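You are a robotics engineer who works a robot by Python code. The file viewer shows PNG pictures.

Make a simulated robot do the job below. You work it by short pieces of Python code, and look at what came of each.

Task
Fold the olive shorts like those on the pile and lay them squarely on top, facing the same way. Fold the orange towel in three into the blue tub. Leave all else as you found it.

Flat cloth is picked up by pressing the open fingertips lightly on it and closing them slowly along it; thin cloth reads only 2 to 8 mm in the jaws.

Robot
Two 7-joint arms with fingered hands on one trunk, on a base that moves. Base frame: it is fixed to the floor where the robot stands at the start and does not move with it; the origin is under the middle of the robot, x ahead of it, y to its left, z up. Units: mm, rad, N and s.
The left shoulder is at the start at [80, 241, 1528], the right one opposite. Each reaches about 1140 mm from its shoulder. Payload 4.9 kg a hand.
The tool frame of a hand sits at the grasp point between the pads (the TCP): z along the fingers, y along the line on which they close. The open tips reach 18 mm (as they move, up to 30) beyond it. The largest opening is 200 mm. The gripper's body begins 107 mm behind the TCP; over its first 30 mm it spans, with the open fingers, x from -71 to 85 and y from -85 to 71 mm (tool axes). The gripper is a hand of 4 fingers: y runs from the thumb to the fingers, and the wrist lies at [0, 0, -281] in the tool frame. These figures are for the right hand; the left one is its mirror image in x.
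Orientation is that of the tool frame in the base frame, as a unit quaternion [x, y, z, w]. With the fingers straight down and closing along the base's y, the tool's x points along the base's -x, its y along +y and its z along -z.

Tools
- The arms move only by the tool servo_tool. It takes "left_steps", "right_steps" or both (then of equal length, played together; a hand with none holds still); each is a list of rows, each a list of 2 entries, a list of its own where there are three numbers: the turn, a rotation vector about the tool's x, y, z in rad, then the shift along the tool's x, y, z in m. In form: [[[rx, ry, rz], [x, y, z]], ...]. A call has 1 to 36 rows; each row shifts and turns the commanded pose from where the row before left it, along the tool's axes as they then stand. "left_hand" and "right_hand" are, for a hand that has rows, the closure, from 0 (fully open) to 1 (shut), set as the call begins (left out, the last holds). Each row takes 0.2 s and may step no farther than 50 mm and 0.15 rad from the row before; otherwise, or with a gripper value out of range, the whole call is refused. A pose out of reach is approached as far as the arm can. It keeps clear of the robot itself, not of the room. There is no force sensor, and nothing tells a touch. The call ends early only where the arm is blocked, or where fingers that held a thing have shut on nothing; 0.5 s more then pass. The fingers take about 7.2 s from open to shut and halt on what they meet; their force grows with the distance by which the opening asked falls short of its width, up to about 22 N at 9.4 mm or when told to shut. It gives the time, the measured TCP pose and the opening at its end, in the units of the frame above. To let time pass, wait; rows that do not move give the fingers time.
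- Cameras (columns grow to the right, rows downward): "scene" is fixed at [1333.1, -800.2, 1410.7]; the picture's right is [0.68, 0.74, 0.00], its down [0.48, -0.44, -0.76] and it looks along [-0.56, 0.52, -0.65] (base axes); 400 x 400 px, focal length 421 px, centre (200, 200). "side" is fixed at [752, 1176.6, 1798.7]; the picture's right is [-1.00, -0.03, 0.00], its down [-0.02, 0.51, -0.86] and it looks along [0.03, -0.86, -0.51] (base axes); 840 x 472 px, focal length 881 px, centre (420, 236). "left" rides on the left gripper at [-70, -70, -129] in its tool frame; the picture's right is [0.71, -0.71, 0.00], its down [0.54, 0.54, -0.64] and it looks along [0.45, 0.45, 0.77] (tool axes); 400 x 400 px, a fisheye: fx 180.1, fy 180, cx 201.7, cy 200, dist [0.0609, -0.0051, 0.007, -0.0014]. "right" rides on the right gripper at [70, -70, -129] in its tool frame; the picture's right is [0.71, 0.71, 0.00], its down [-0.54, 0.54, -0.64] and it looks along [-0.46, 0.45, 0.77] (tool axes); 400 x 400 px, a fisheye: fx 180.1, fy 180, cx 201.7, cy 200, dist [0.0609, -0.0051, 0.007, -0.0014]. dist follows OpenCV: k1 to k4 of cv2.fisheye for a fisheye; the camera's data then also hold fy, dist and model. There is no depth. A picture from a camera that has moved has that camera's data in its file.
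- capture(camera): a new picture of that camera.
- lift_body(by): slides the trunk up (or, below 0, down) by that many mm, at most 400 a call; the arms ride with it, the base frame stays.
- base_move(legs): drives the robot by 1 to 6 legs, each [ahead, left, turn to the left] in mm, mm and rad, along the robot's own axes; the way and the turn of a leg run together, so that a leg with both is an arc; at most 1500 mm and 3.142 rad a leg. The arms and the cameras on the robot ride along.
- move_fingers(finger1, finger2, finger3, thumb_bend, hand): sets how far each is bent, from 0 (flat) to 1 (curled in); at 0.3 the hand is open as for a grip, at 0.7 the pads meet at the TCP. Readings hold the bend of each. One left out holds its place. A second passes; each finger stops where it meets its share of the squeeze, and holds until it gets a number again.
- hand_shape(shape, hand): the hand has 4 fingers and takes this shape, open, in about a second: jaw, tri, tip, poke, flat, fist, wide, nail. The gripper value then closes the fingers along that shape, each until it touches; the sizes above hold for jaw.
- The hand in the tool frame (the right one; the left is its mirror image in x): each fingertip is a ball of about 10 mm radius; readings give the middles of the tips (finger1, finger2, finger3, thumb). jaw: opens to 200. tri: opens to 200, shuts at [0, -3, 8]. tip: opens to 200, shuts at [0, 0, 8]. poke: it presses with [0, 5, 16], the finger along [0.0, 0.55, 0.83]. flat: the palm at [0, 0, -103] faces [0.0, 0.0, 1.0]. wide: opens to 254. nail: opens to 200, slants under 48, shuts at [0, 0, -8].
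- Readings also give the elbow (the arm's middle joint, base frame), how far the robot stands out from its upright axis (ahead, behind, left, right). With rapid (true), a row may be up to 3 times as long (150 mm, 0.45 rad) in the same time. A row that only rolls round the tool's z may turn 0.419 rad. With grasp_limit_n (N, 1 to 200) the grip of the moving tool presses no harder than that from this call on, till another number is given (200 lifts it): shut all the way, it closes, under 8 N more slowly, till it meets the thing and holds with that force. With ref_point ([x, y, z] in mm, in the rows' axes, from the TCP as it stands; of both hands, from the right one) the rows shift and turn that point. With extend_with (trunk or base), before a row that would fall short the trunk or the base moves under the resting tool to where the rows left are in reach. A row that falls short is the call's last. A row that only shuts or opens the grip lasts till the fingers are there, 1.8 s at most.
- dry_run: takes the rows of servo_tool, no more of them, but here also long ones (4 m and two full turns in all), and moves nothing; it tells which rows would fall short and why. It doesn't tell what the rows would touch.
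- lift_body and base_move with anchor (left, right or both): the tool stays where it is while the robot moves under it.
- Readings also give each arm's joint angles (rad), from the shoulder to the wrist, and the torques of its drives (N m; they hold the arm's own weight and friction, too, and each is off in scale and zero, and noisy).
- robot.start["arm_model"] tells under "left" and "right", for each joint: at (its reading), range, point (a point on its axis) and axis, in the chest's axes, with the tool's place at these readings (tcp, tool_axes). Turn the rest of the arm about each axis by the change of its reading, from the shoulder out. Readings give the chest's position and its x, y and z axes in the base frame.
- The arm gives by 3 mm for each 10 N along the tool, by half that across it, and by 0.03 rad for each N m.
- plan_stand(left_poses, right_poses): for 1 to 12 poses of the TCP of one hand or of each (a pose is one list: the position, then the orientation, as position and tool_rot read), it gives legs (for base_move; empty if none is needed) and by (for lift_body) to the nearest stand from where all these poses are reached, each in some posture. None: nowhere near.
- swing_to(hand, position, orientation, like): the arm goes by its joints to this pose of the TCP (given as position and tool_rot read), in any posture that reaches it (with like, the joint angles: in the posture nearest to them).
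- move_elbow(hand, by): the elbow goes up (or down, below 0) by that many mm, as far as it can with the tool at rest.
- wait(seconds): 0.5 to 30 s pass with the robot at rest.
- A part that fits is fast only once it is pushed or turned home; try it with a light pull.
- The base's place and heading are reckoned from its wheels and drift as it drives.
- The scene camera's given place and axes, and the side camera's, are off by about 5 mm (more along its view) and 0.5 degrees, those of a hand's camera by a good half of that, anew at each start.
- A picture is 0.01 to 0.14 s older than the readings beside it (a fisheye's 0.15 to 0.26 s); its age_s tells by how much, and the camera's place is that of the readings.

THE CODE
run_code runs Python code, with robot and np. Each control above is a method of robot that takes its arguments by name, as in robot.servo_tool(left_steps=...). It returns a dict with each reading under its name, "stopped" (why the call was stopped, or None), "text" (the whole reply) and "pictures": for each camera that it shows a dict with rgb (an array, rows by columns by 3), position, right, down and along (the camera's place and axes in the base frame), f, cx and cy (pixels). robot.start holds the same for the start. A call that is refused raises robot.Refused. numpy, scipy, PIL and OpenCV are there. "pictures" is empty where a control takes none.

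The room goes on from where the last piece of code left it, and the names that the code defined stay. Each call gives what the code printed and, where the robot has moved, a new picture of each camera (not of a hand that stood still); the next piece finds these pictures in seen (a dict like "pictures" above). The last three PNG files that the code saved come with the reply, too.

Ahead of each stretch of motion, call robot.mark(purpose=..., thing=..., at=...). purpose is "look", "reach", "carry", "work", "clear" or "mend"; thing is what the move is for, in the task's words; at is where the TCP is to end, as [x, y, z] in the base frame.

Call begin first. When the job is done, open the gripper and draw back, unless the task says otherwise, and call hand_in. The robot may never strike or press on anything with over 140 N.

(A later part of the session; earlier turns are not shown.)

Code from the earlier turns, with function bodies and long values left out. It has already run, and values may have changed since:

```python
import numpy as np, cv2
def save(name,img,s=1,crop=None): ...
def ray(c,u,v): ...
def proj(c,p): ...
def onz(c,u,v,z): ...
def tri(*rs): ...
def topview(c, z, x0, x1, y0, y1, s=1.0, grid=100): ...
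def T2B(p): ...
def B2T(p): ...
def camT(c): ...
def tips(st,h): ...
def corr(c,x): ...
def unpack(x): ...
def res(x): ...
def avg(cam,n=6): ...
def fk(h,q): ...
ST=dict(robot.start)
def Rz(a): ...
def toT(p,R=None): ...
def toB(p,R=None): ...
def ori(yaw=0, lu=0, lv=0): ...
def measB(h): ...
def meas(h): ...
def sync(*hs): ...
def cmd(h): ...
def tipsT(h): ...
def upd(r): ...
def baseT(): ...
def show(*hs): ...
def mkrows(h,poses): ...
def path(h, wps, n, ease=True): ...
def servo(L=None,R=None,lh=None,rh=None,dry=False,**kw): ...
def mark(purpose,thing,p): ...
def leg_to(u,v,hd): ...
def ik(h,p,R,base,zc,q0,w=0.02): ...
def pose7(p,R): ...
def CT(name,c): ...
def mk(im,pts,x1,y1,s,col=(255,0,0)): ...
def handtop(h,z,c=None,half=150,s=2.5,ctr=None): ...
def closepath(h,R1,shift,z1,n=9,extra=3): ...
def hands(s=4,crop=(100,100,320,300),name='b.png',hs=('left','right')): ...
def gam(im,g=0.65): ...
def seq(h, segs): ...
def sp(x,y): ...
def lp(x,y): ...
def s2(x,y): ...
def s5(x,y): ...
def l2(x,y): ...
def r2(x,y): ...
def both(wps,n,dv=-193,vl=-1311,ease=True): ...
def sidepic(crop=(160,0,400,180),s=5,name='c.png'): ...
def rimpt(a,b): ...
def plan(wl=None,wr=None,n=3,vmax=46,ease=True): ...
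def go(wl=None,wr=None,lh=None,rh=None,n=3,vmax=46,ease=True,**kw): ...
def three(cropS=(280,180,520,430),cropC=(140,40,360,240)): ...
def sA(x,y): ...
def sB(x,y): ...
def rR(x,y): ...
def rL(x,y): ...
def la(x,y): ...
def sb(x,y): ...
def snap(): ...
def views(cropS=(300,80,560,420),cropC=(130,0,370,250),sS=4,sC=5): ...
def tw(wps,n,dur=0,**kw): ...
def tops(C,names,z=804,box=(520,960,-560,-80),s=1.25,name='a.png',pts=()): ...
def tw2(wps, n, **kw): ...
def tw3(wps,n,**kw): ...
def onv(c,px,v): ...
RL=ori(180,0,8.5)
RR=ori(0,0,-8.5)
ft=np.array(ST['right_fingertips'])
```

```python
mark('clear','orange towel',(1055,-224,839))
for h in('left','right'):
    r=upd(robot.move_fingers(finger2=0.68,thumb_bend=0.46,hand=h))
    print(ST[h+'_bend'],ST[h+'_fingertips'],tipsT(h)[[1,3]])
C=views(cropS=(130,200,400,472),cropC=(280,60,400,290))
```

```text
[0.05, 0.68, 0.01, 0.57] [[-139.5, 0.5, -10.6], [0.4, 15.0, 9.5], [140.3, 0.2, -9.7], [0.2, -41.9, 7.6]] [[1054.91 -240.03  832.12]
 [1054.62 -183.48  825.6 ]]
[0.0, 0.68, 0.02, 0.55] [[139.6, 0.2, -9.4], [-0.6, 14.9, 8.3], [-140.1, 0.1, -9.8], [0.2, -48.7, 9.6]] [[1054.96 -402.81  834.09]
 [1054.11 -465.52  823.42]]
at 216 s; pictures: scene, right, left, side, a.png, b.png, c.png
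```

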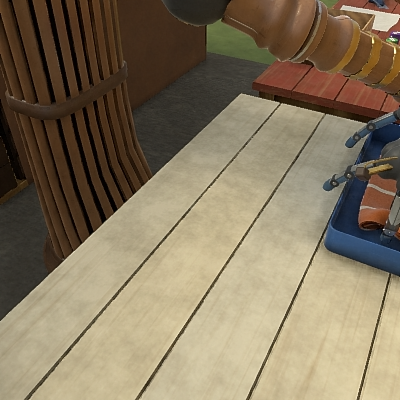

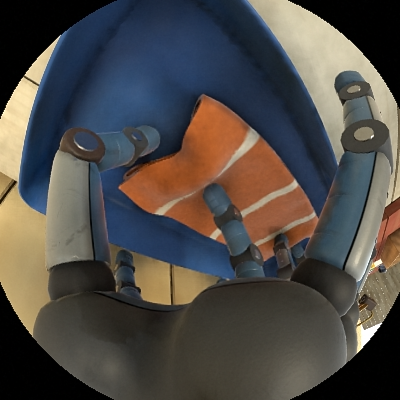

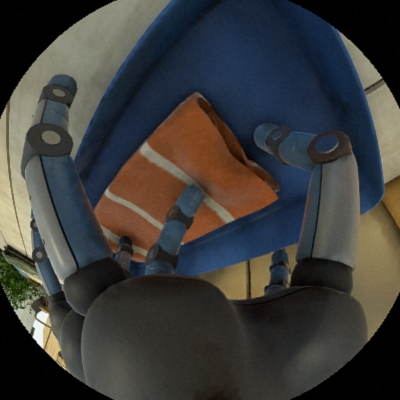

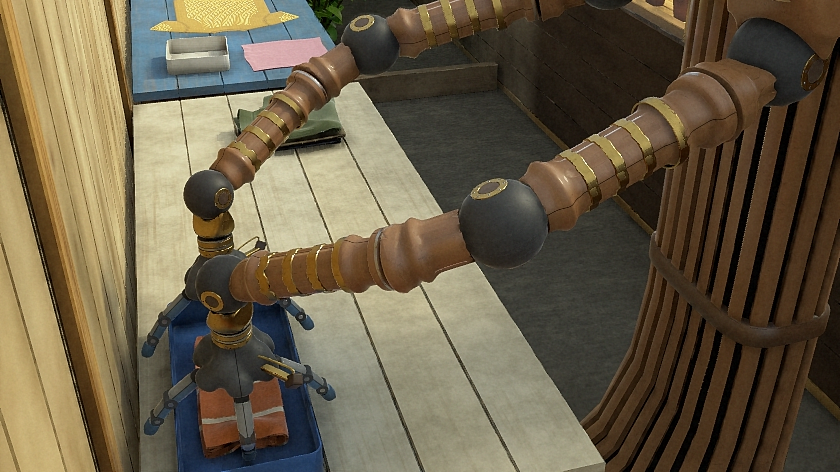

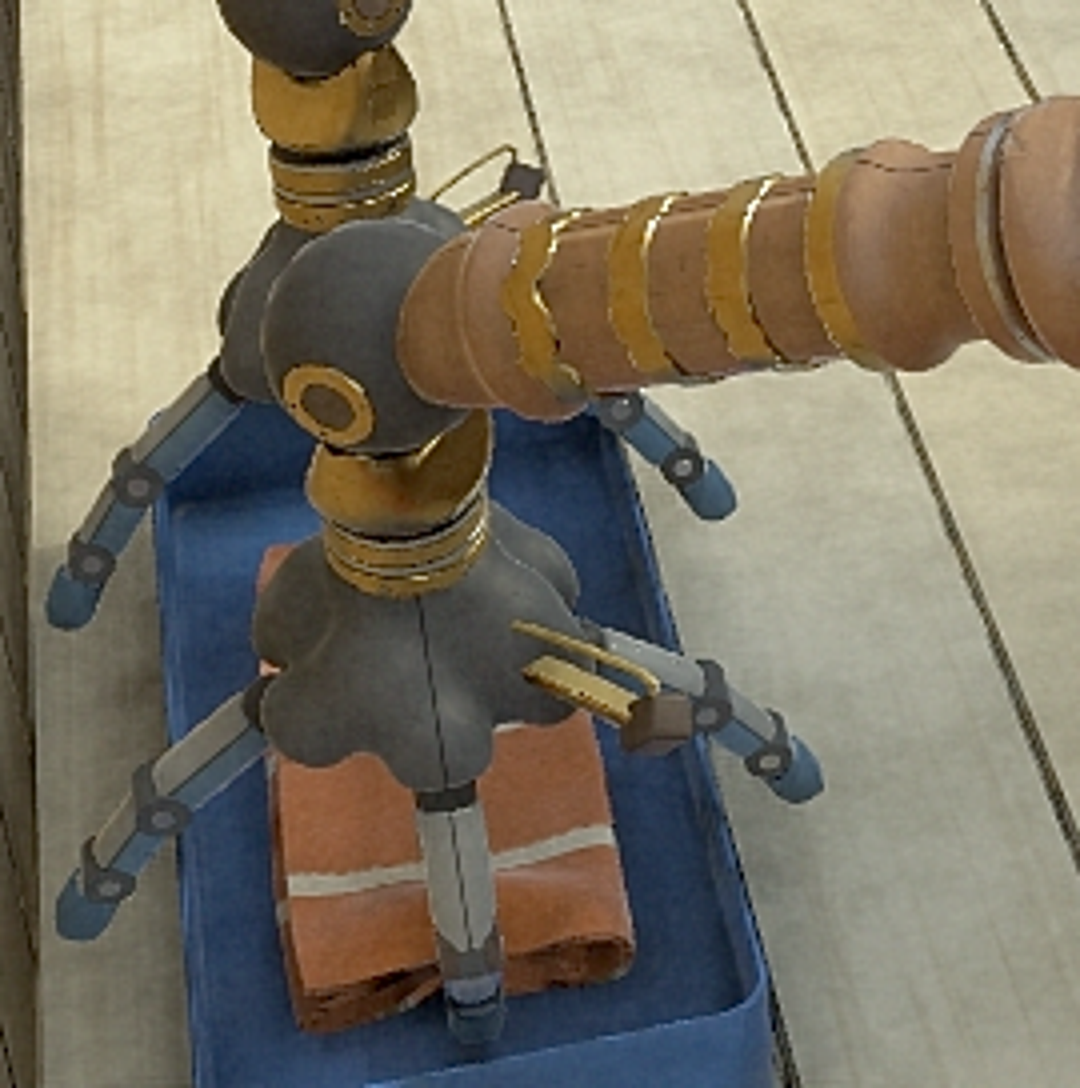

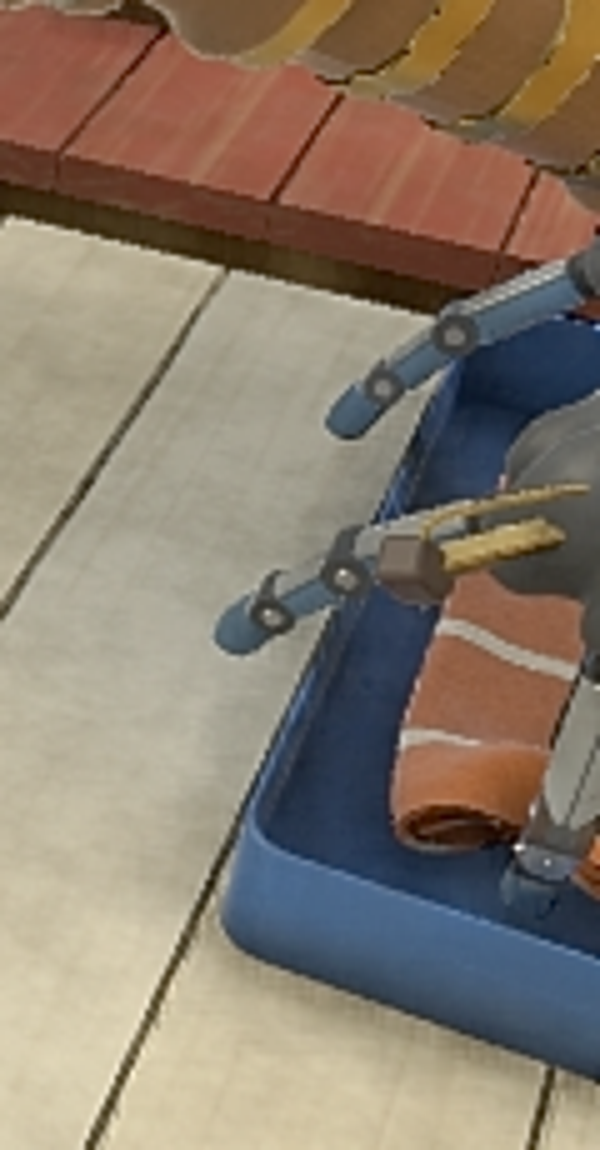

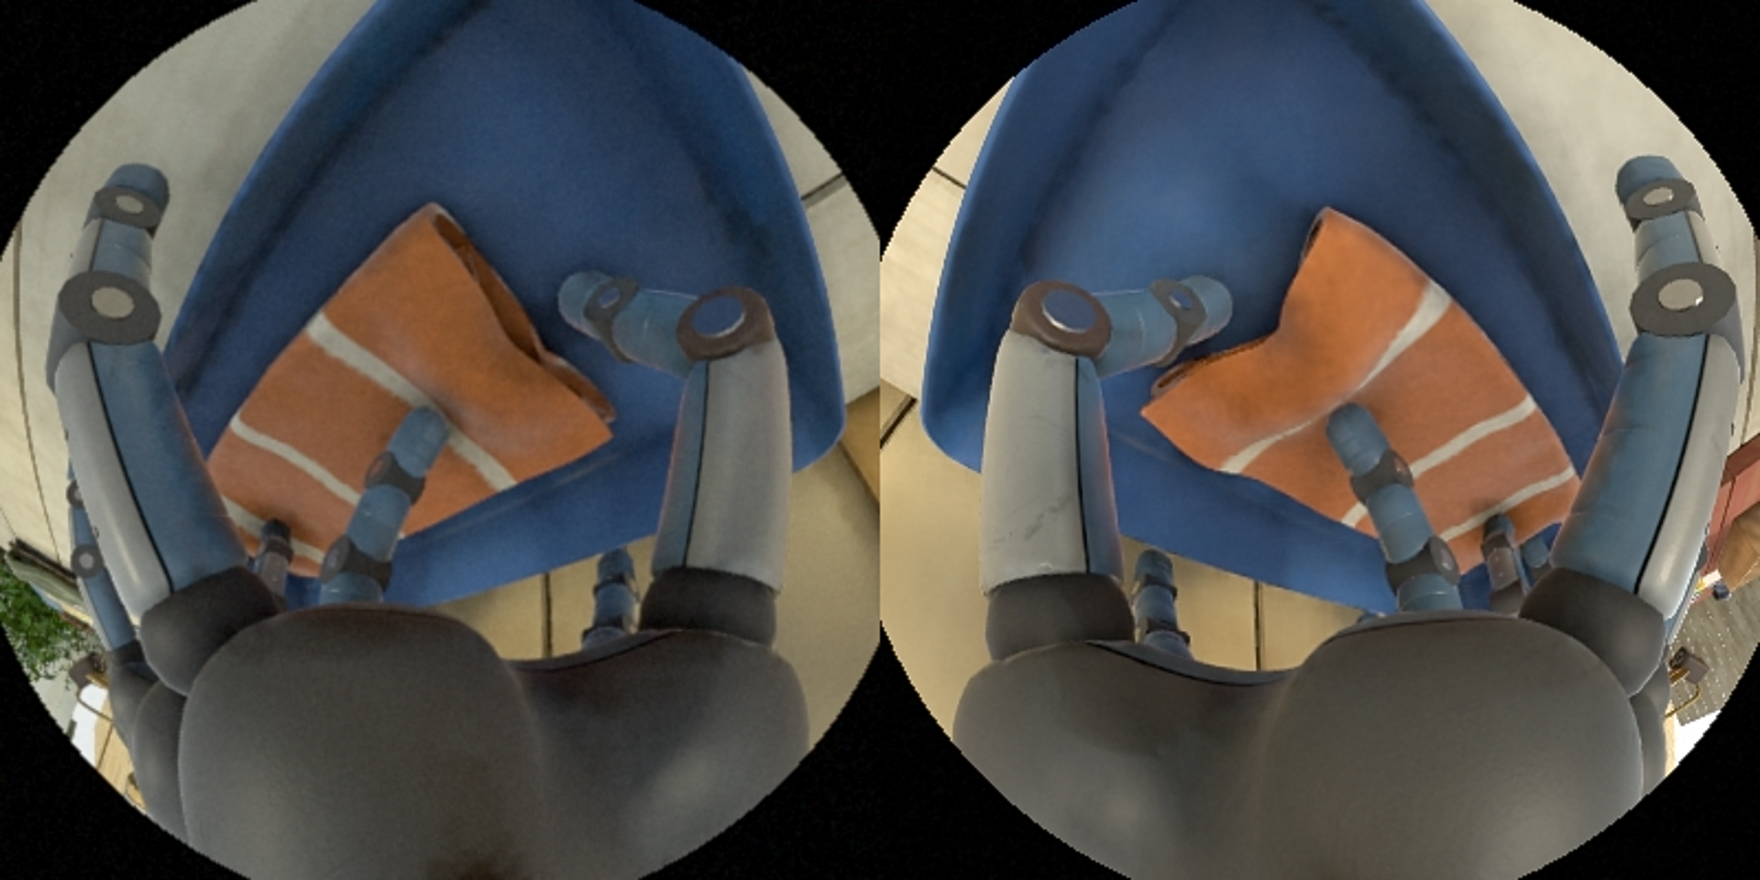

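```python
def avgpic(cam,n=4):
    cs=[robot.capture(camera=cam)['pictures'][cam] for _ in range(n)]
    c=dict(cs[-1]); c['rgb']=np.mean([x['rgb'].astype(float) for x in cs],0).astype(np.uint8); return c
cl,cr,cs_=avgpic('left'),avgpic('right'),avgpic('side')
save('a.png',np.hstack([gam(cl['rgb'][80:260,120:300],0.65),gam(cr['rgb'][80:260,100:280],0.65)]),5)
save('b.png',gam(cs_['rgb'],0.65),9,(180,380,310,472))
tops({'l':CT('left',cl),'r':CT('right',cr)},['l','r'],z=815,box=(940,1170,-560,-80),s=1.8,name='c.png')
```

```text
at 216 s; pictures: a.png, b.png, c.png
```

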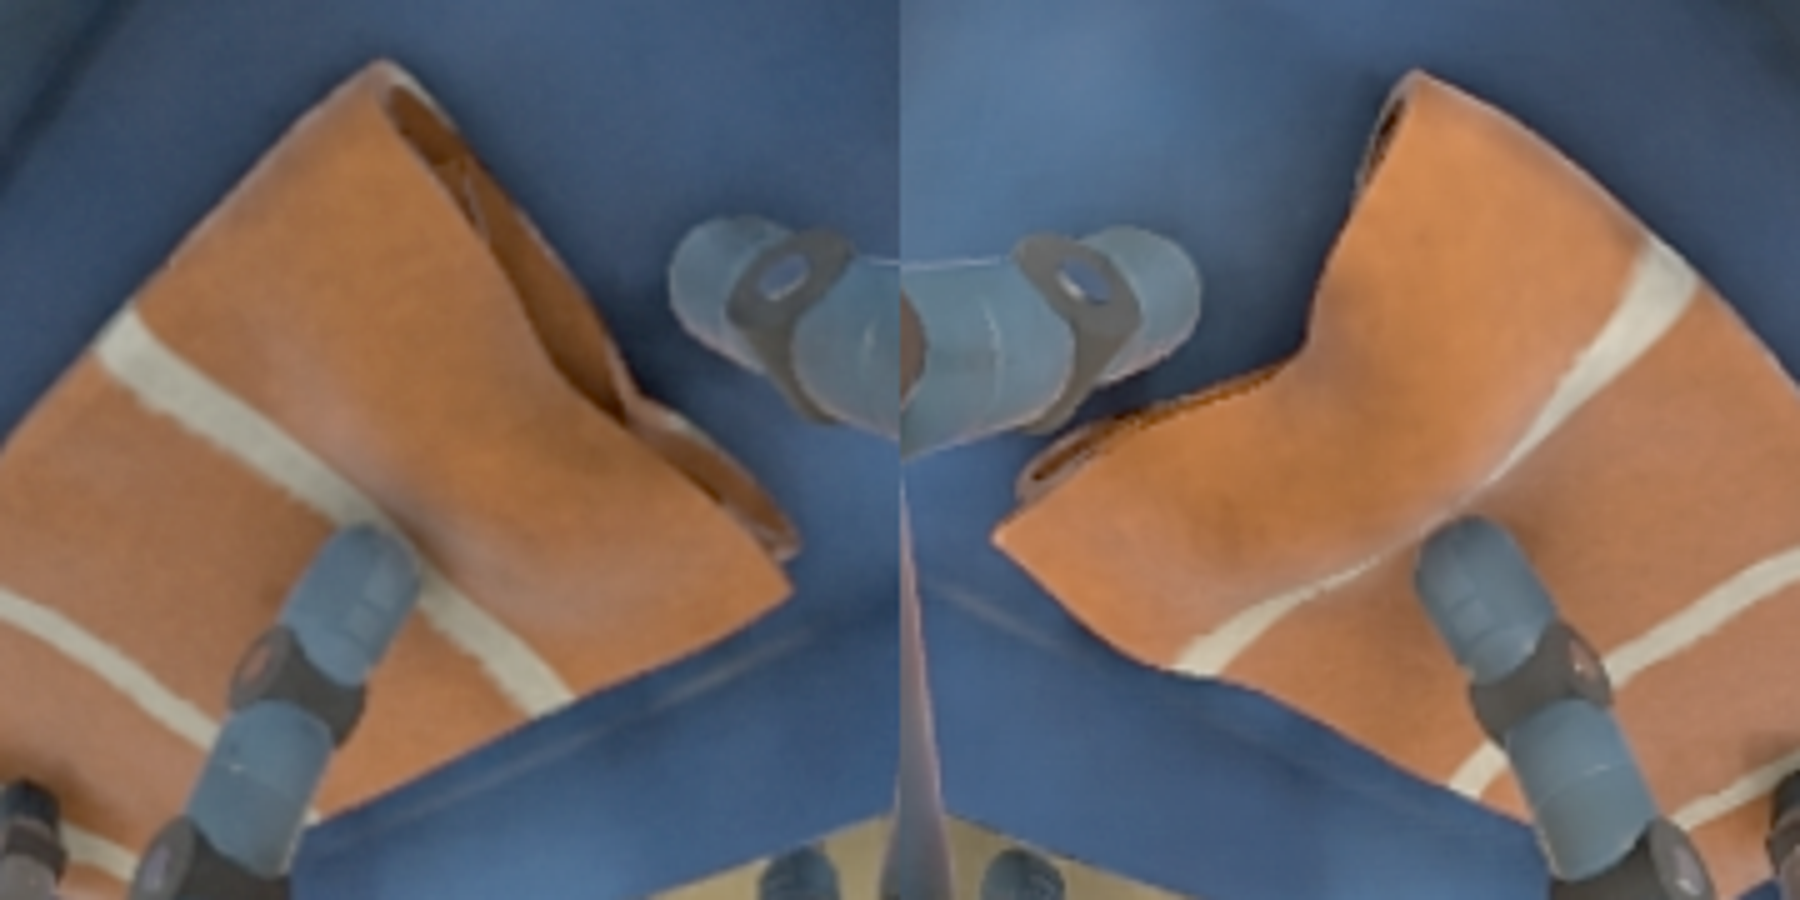

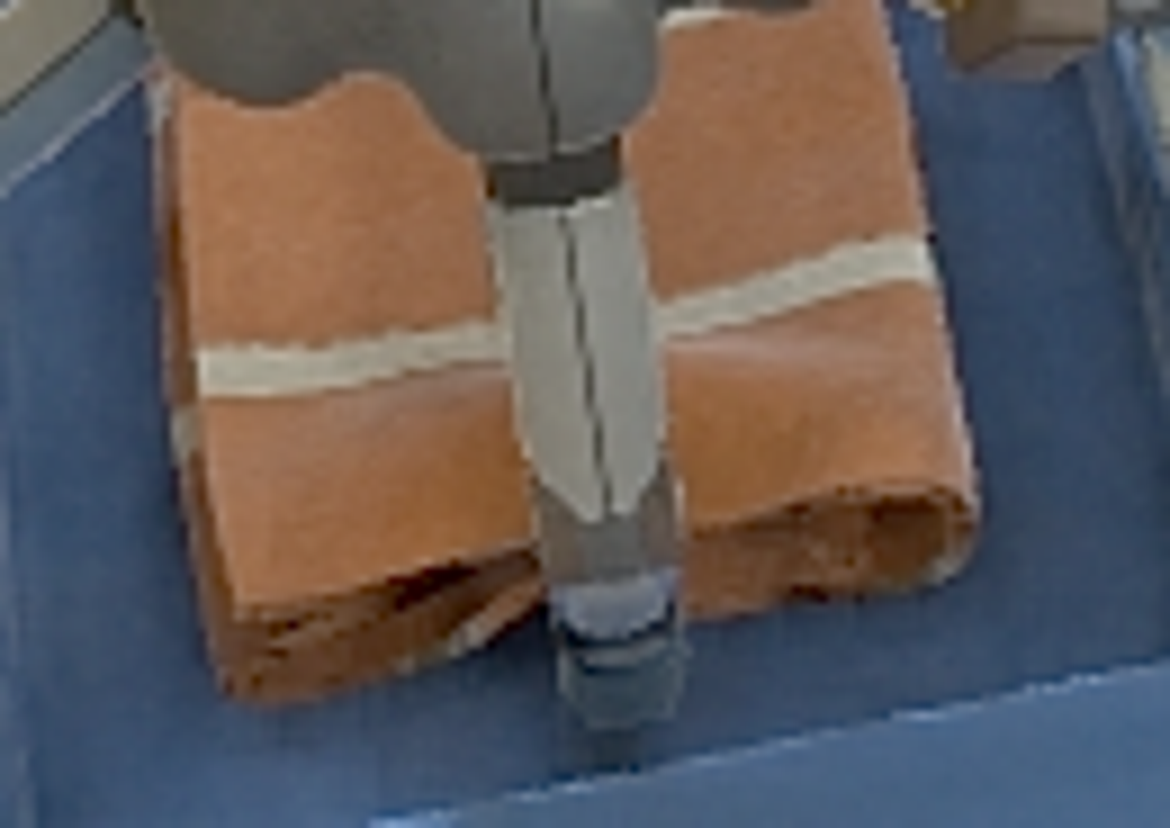

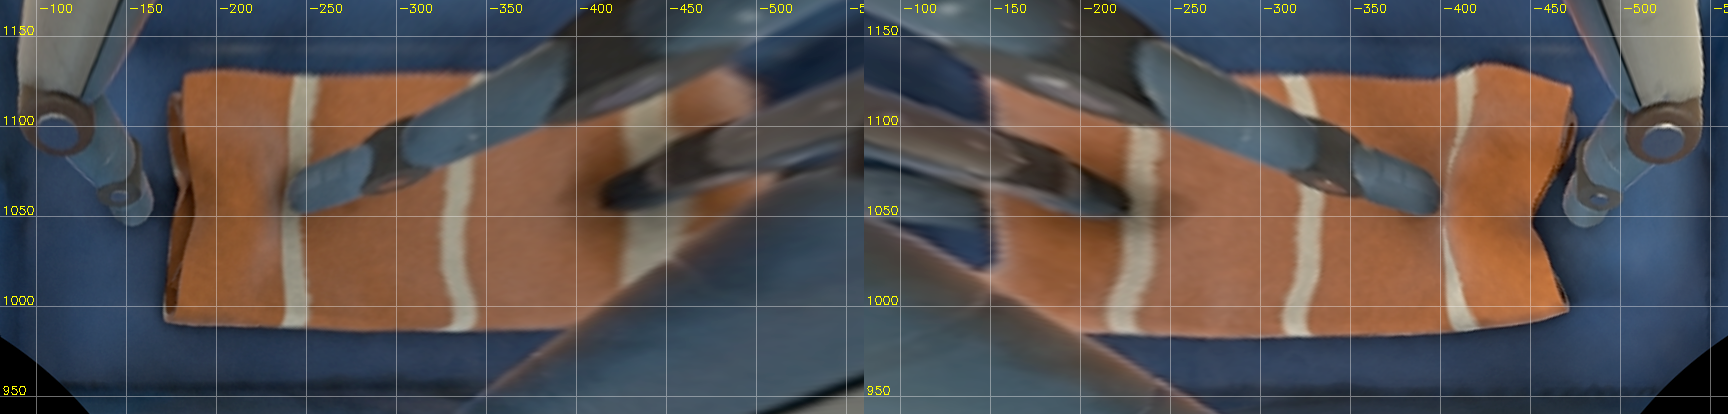

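```python
mark('clear','orange towel',(1050,-190,915))
L=seq('left',[((1055,-212,838.5),ori(180,0,2),2),((1055,-192,838.5),ori(180,0,0),3),((1055,-188,852),ori(180,0,0),1),((1052,-186,885),ori(180,0,0),1),((1040,-184,920),ori(180,0,0),1)])
R=seq('right',[((1055,-430,838.5),ori(0,0,-2),2),((1055,-450,838.5),ori(0,0,0),3),((1055,-454,852),ori(0,0,0),1),((1052,-456,885),ori(0,0,0),1),((1040,-458,920),ori(0,0,0),1)])
d=robot.dry_run(left_steps=mkrows('left',L)[0],right_steps=mkrows('right',R)[0]); print(d['text'][:200])
assert 'every row is in reach' in d['text']
r=servo(L,R)
show('left','right')
cl,cr,cs_=avgpic('left'),avgpic('right'),avgpic('side')
save('a.png',np.hstack([gam(cl['rgb'][100:280,100:300],0.65),gam(cr['rgb'][100:280,100:300],0.65)]),4.5)
save('b.png',gam(cs_['rgb'],0.65),7,(160,300,330,472))
tops({'l':CT('left',cl),'r':CT('right',cr)},['l','r'],z=815,box=(940,1170,-560,-80),s=1.8,name='c.png')
```

```text
every row is in reach
left fingertips at the last pose, as now bent (base frame): [[917.0, 84.0, 930.0], [1055.0, 113.0, 912.0], [1183.0, 170.0, 931.0], [1029.0, 194.0, 913.0]]
right fingertips at the
left T [1038.84 -184.6   920.9 ] err [-1.16 -0.6   0.9 ] rot err 0.003 open 142.2 q [0.384, 1.459, -1.894, 1.145, 1.597, -1.223, -0.799] elbow [ 722.36   57.65 1344.  ]
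   tips(tool) [1.1, 15.0, 8.8] [-0.8, -69.9, 8.7] tipsT [1039.96 -199.62  912.14] [1038.   -114.72  912.04] tq [0.53, 40.24, 13.16, -1.69, -0.1, -0.16, 0.18]
right T [1039.06 -458.19  921.8 ] err [-0.94 -0.19  1.8 ] rot err 0.002 open 142.5 q [0.405, 1.491, -1.943, 1.162, 1.639, -1.194, -0.805] elbow [ 724.36 -693.43 1355.  ]
   tips(tool) [-0.6, 14.9, 8.3] [-0.1, -69.1, 7.6] tipsT [1039.68 -443.3   913.47] [1039.07 -527.3   914.34] tq [1.67, 36.46, 7.93, 1.73, -0.26, 0.22, -0.2]
t 218.5 base [ 219.76 -315.96] 0.37 deg chest z 1406.3
at 219 s; pictures: scene, right, left, side, a.png, b.png, c.png
```

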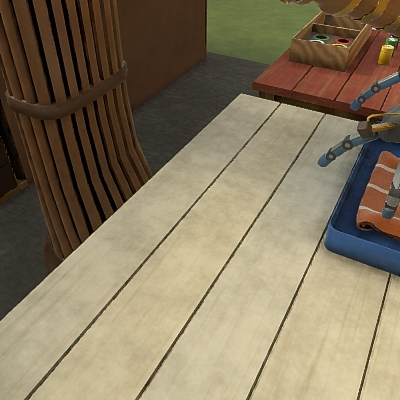

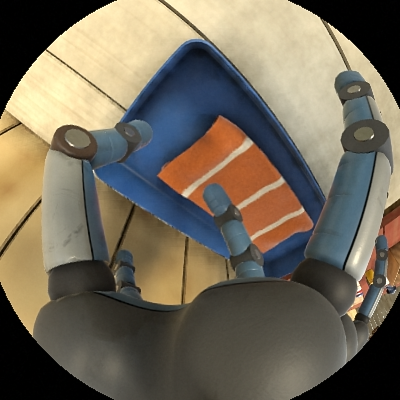

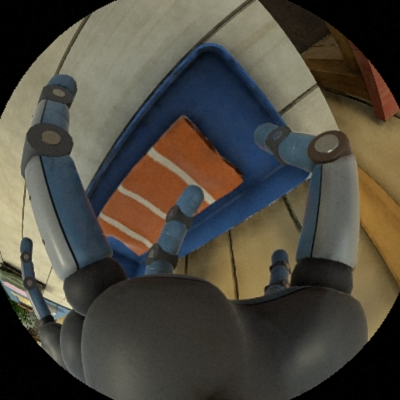

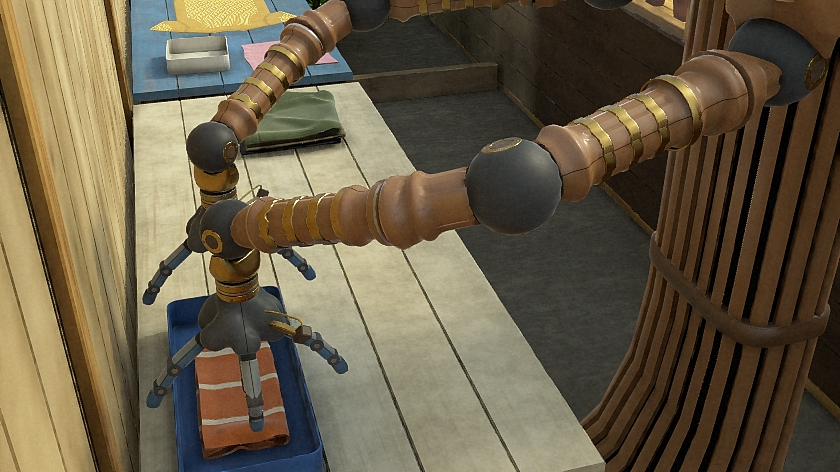

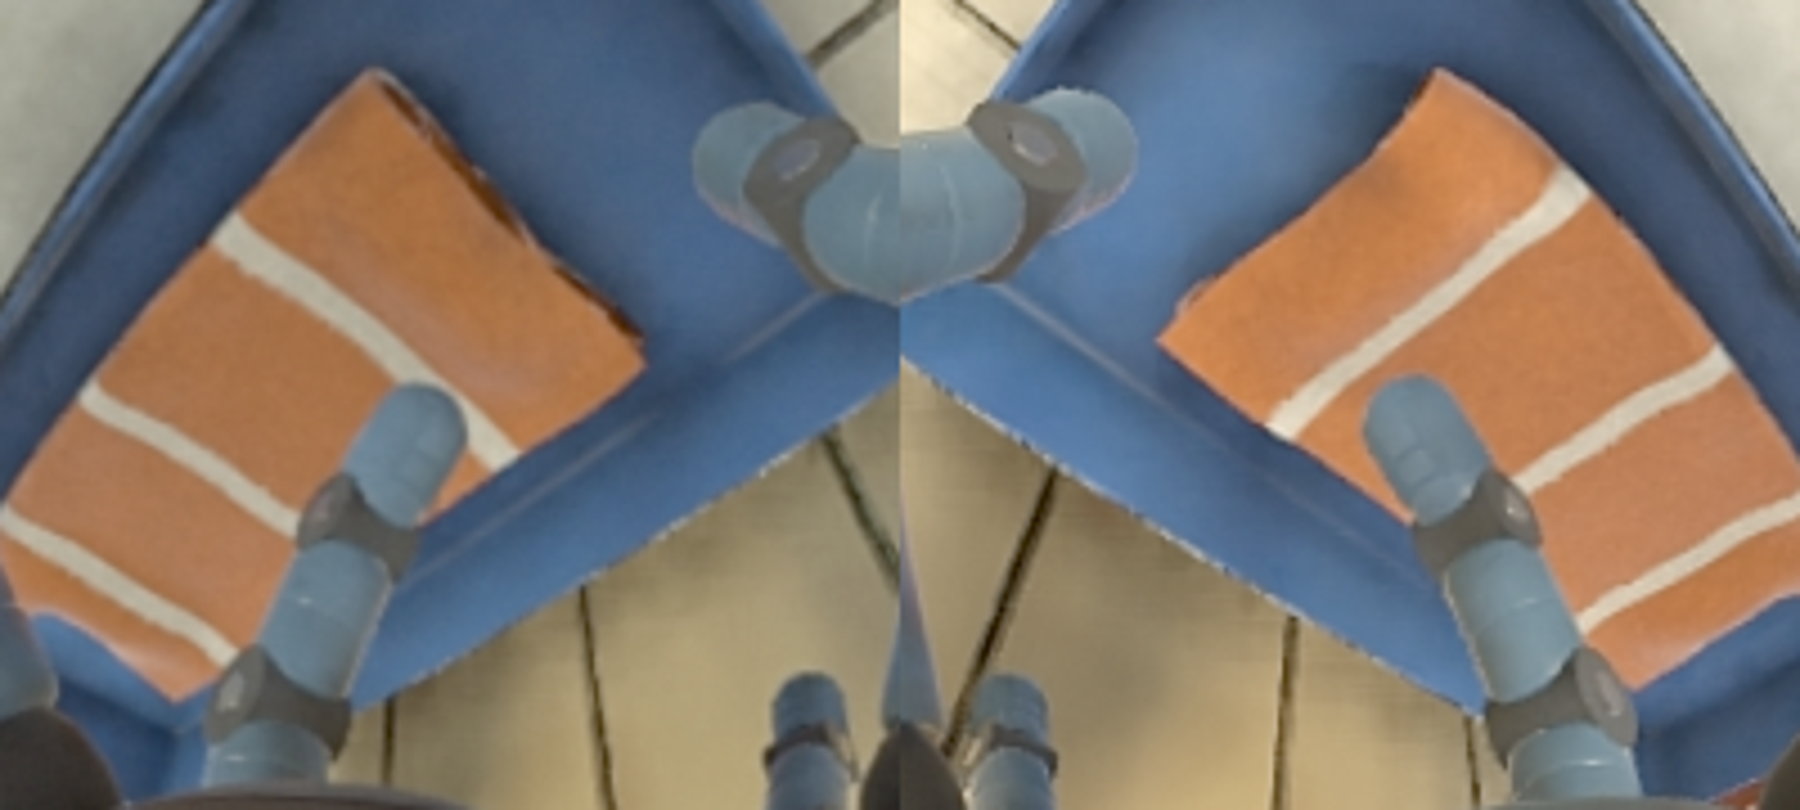

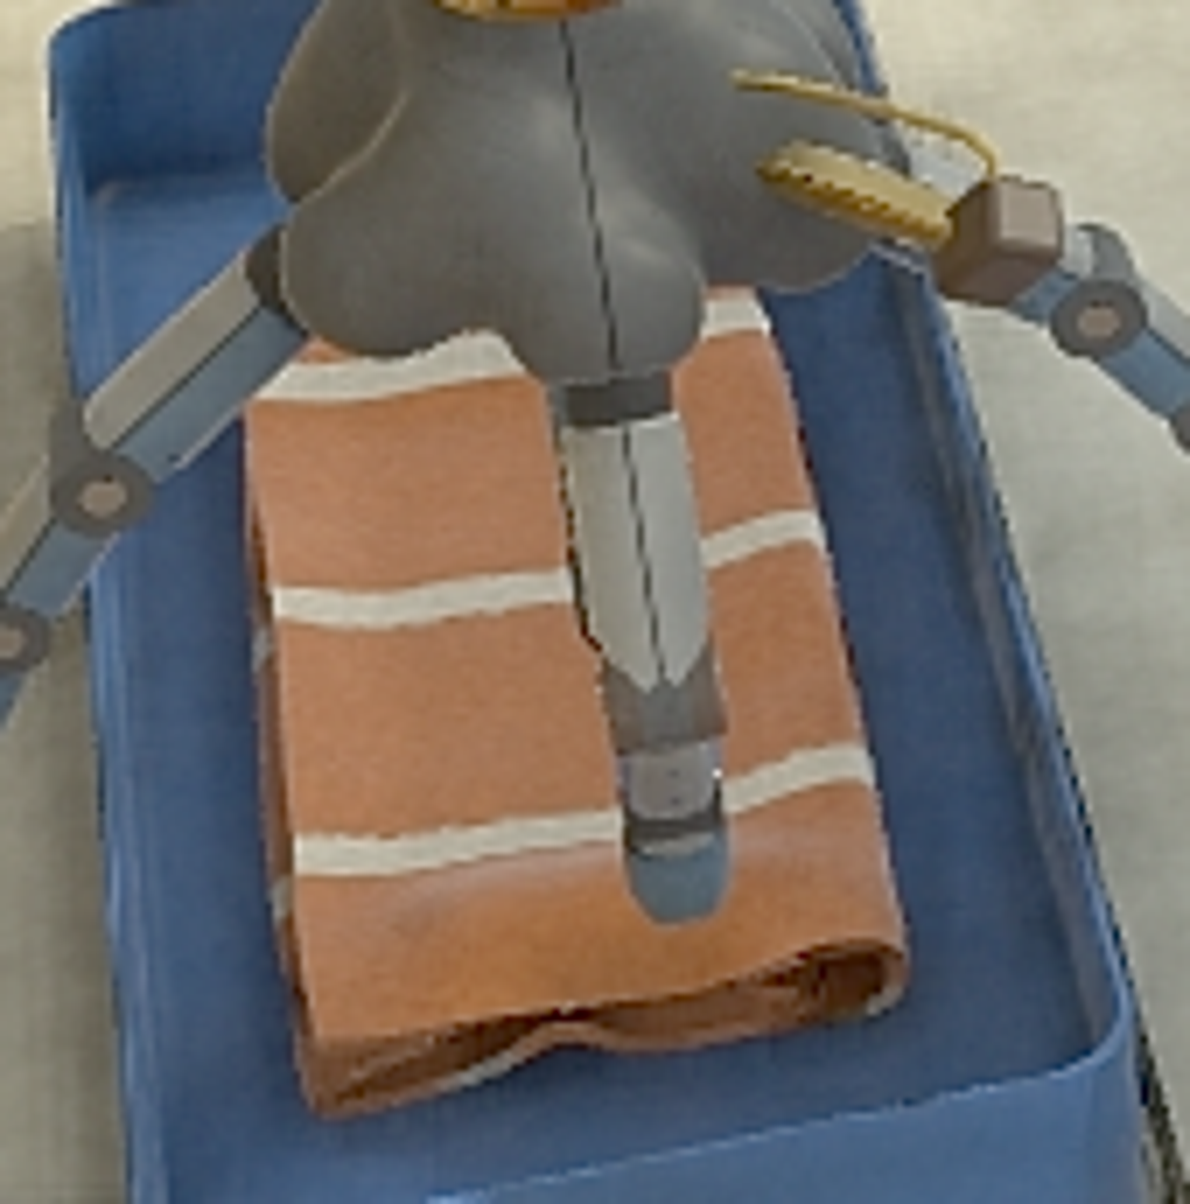

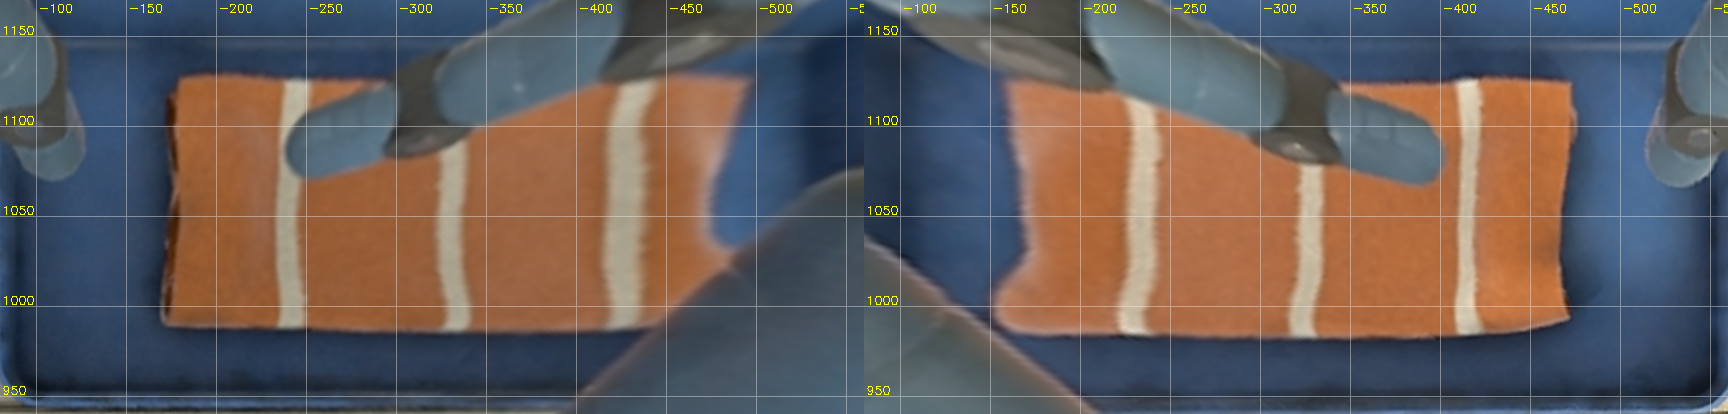

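```python
mark('clear','orange towel',(740,-120,1010))
r=go([((960,-165,975),ori(180,0,0)),((740,-120,1010),ori(180,-5,0))],[((960,-477,975),ori(0,0,0)),((740,-520,1010),ori(0,-5,0))],lh=0.4,rh=0.4,n=10)
show('left','right')
cl,cr,cs_,cc=avgpic('left'),avgpic('right'),avgpic('side',6),avgpic('scene')
save('a.png',gam(cs_['rgb'],0.65),7,(160,280,330,472))
save('b.png',gam(cs_['rgb'],0.7),8,(215,75,365,170))
save('c.png',gam(cc['rgb'],0.7),7,(300,110,400,285))
```

```text
left T [ 739.19 -120.05 1010.4 ] err [-0.81 -0.05  0.4 ] rot err 0.004 open 119.5 q [0.895, 1.681, -1.946, 2.293, 1.302, -1.206, -0.129] elbow [ 604.99  252.5  1442.  ]
   tips(tool) [0.7, 68.5, 8.3] [-0.8, -69.9, 8.7] tipsT [ 740.82 -188.52 1002.02] [ 738.93  -50.13 1001.84] tq [0.97, 27.26, 12.52, 0.53, -0.22, -0.06, 0.16]
right T [ 738.65 -520.18 1011.2 ] err [-1.35 -0.18  1.2 ] rot err 0.004 open 119.6 q [0.906, 1.749, -1.99, 2.304, 1.319, -1.131, -0.131] elbow [ 604.11 -879.71 1470.  ]
   tips(tool) [-0.9, 69.0, 8.3] [0.2, -70.7, 8.5] tipsT [ 740.2  -451.21 1002.78] [ 739.24 -590.91 1002.95] tq [0.51, 24.28, 7.7, 4.69, -0.22, 0.2, -0.1]
t 221.6 base [ 219.76 -315.96] 0.37 deg chest z 1407.7
at 222 s; pictures: scene, right, left, side, a.png, b.png, c.png
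```

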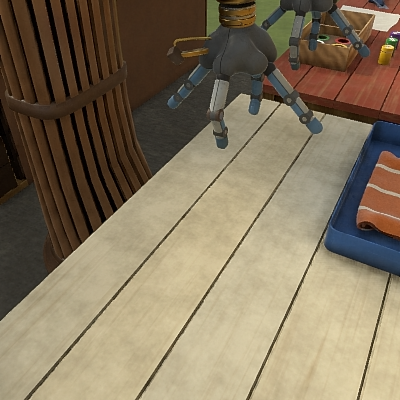

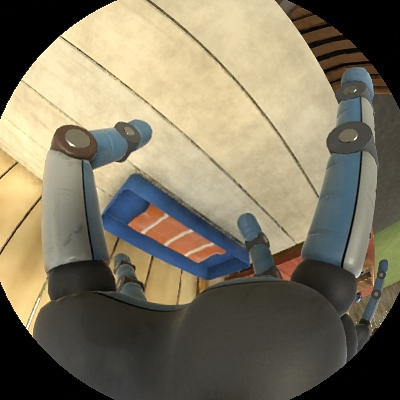

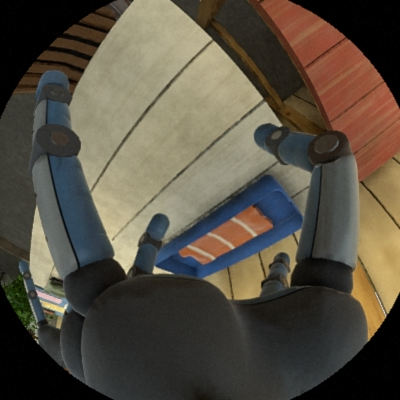

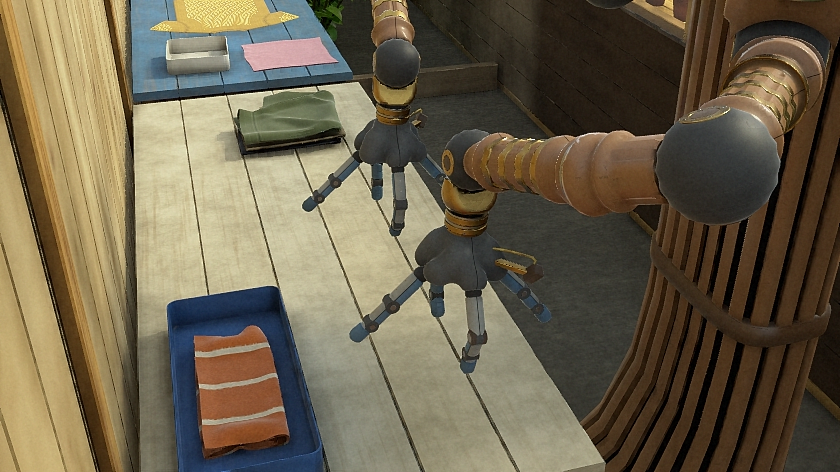

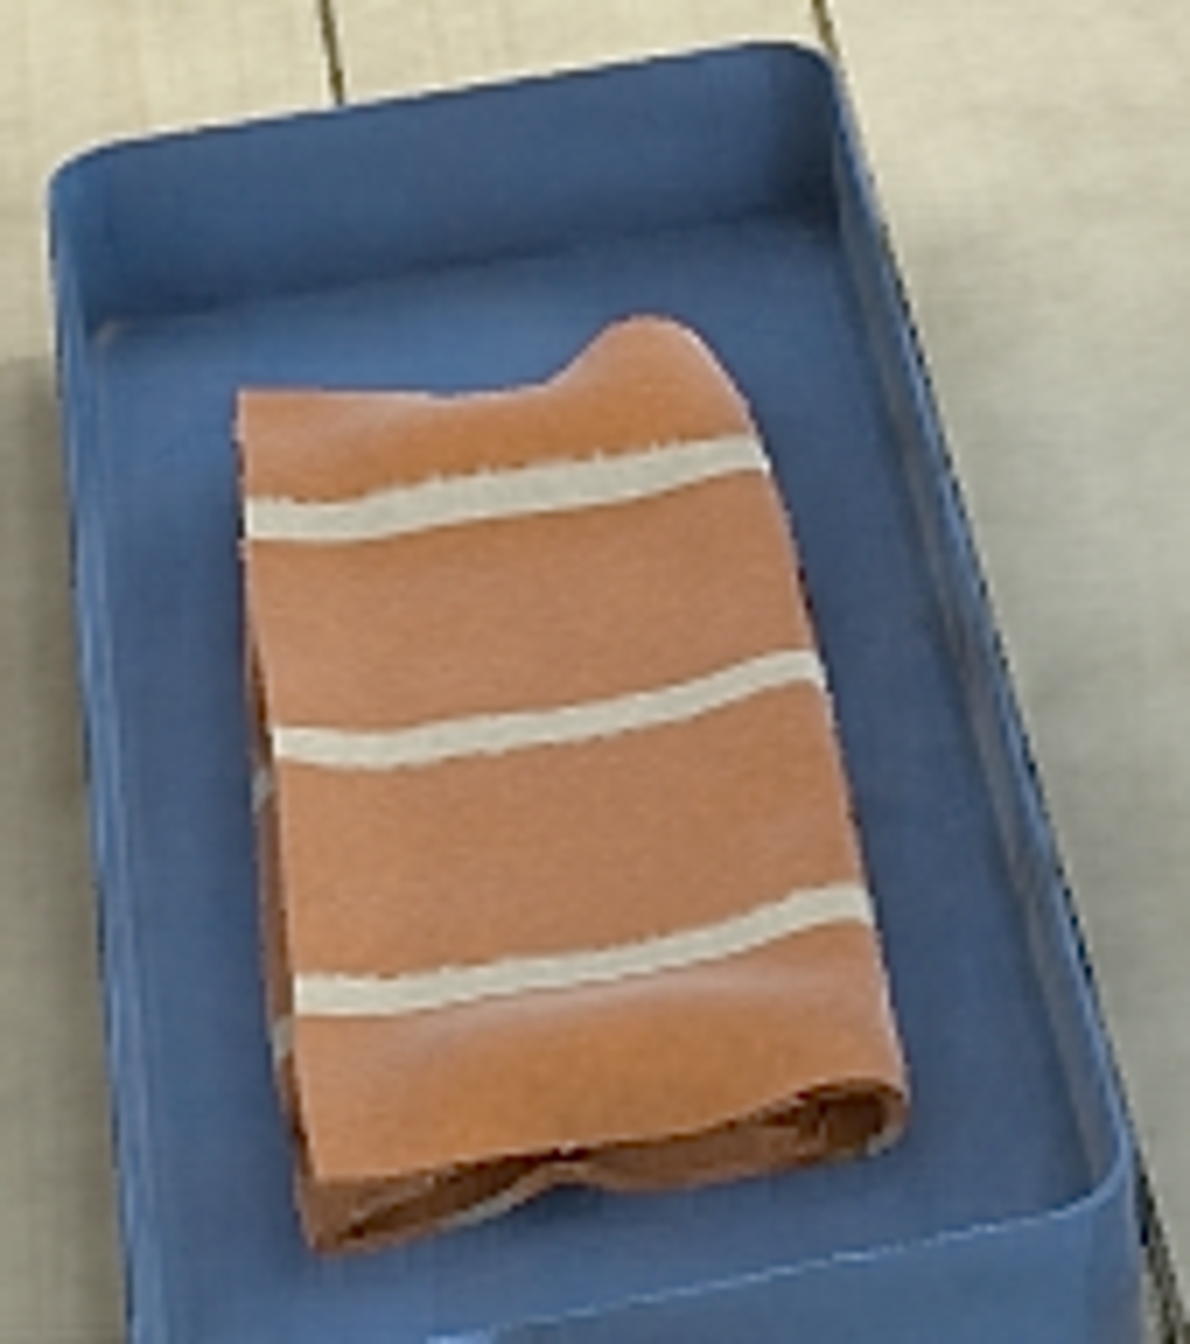

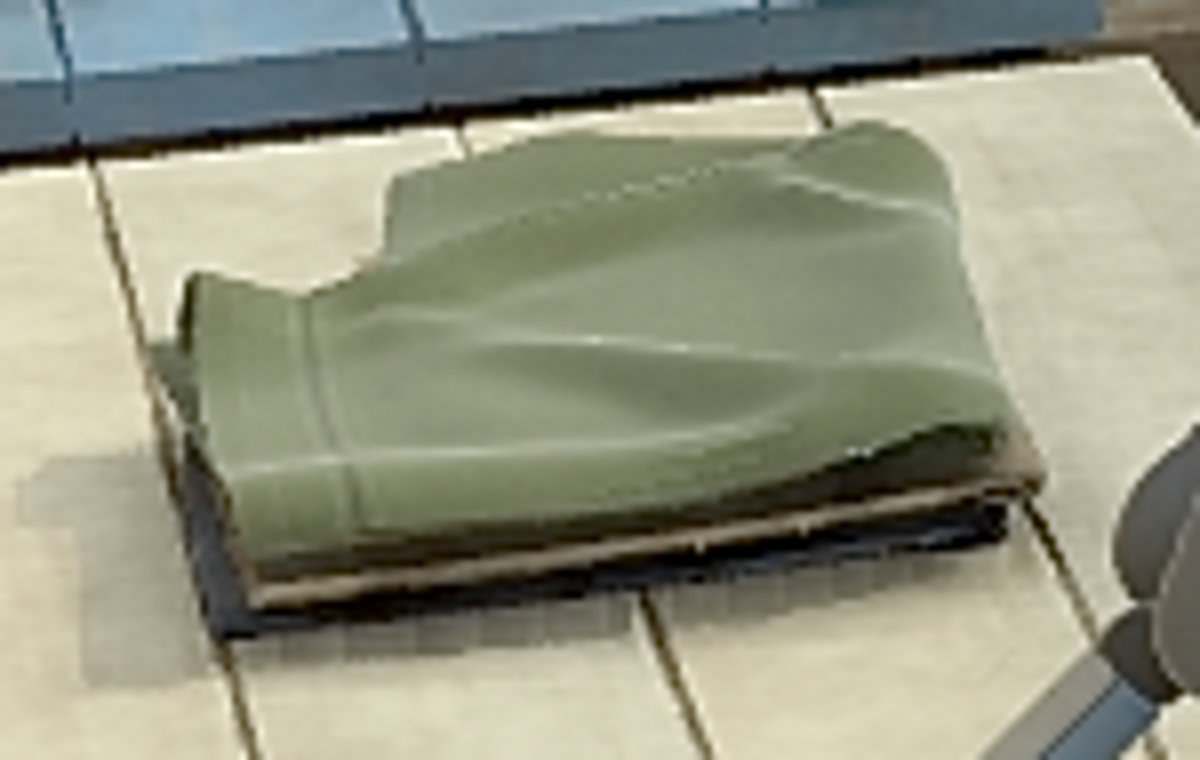

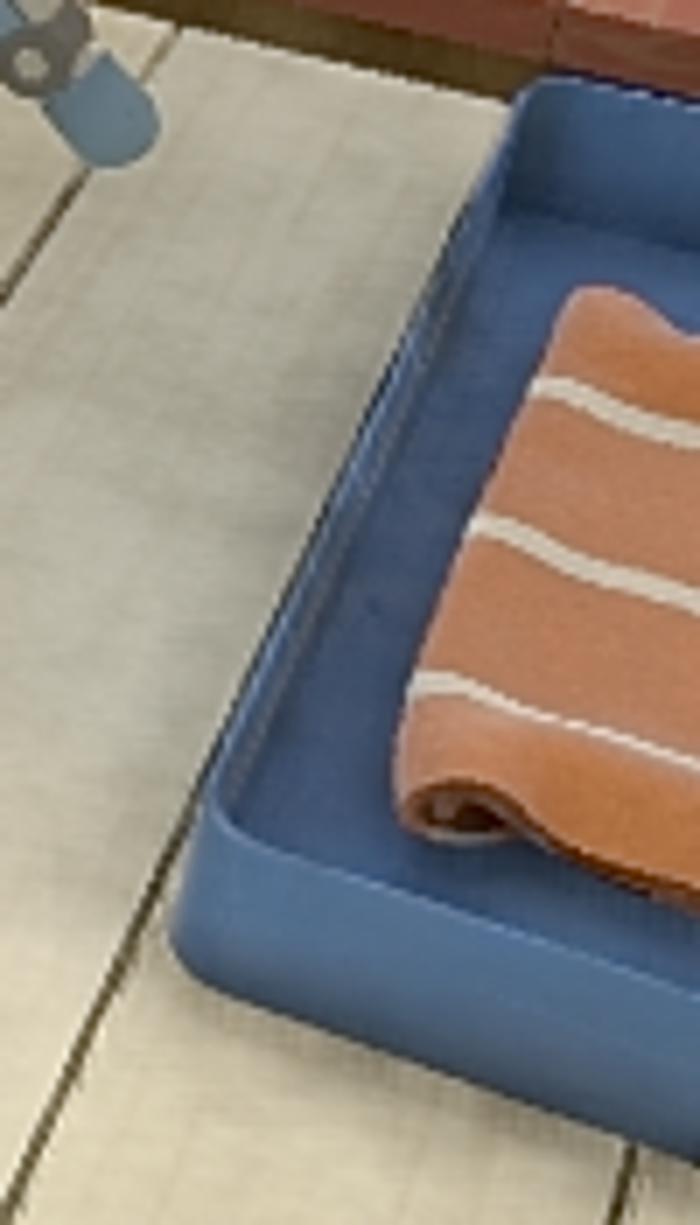

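```python
s0=robot.start['pictures']
save('a.png',np.vstack([gam(s0['side']['rgb'],0.8),gam(cs_['rgb'],0.8)]),1.6)
save('b.png',np.hstack([gam(s0['scene']['rgb'],0.8),gam(cc['rgb'],0.8)]),2.2)
save('c.png',np.hstack([gam(s0['side']['rgb'][75:170,215:365],0.7),gam(cs_['rgb'][75:170,215:365],0.7)]),6)
# height of the towel's puffed corner
Cs,Cc=CT('side',cs_),CT('scene',cc)
print(tri(ray(Cs,160+650/7,280+315/7),ray(Cc,300+468/7,110+779/7)))
```

```text
(array([1008.75, -471.17,  831.77]), [1.8, 1.8])
at 222 s; pictures: a.png, b.png, c.png
```

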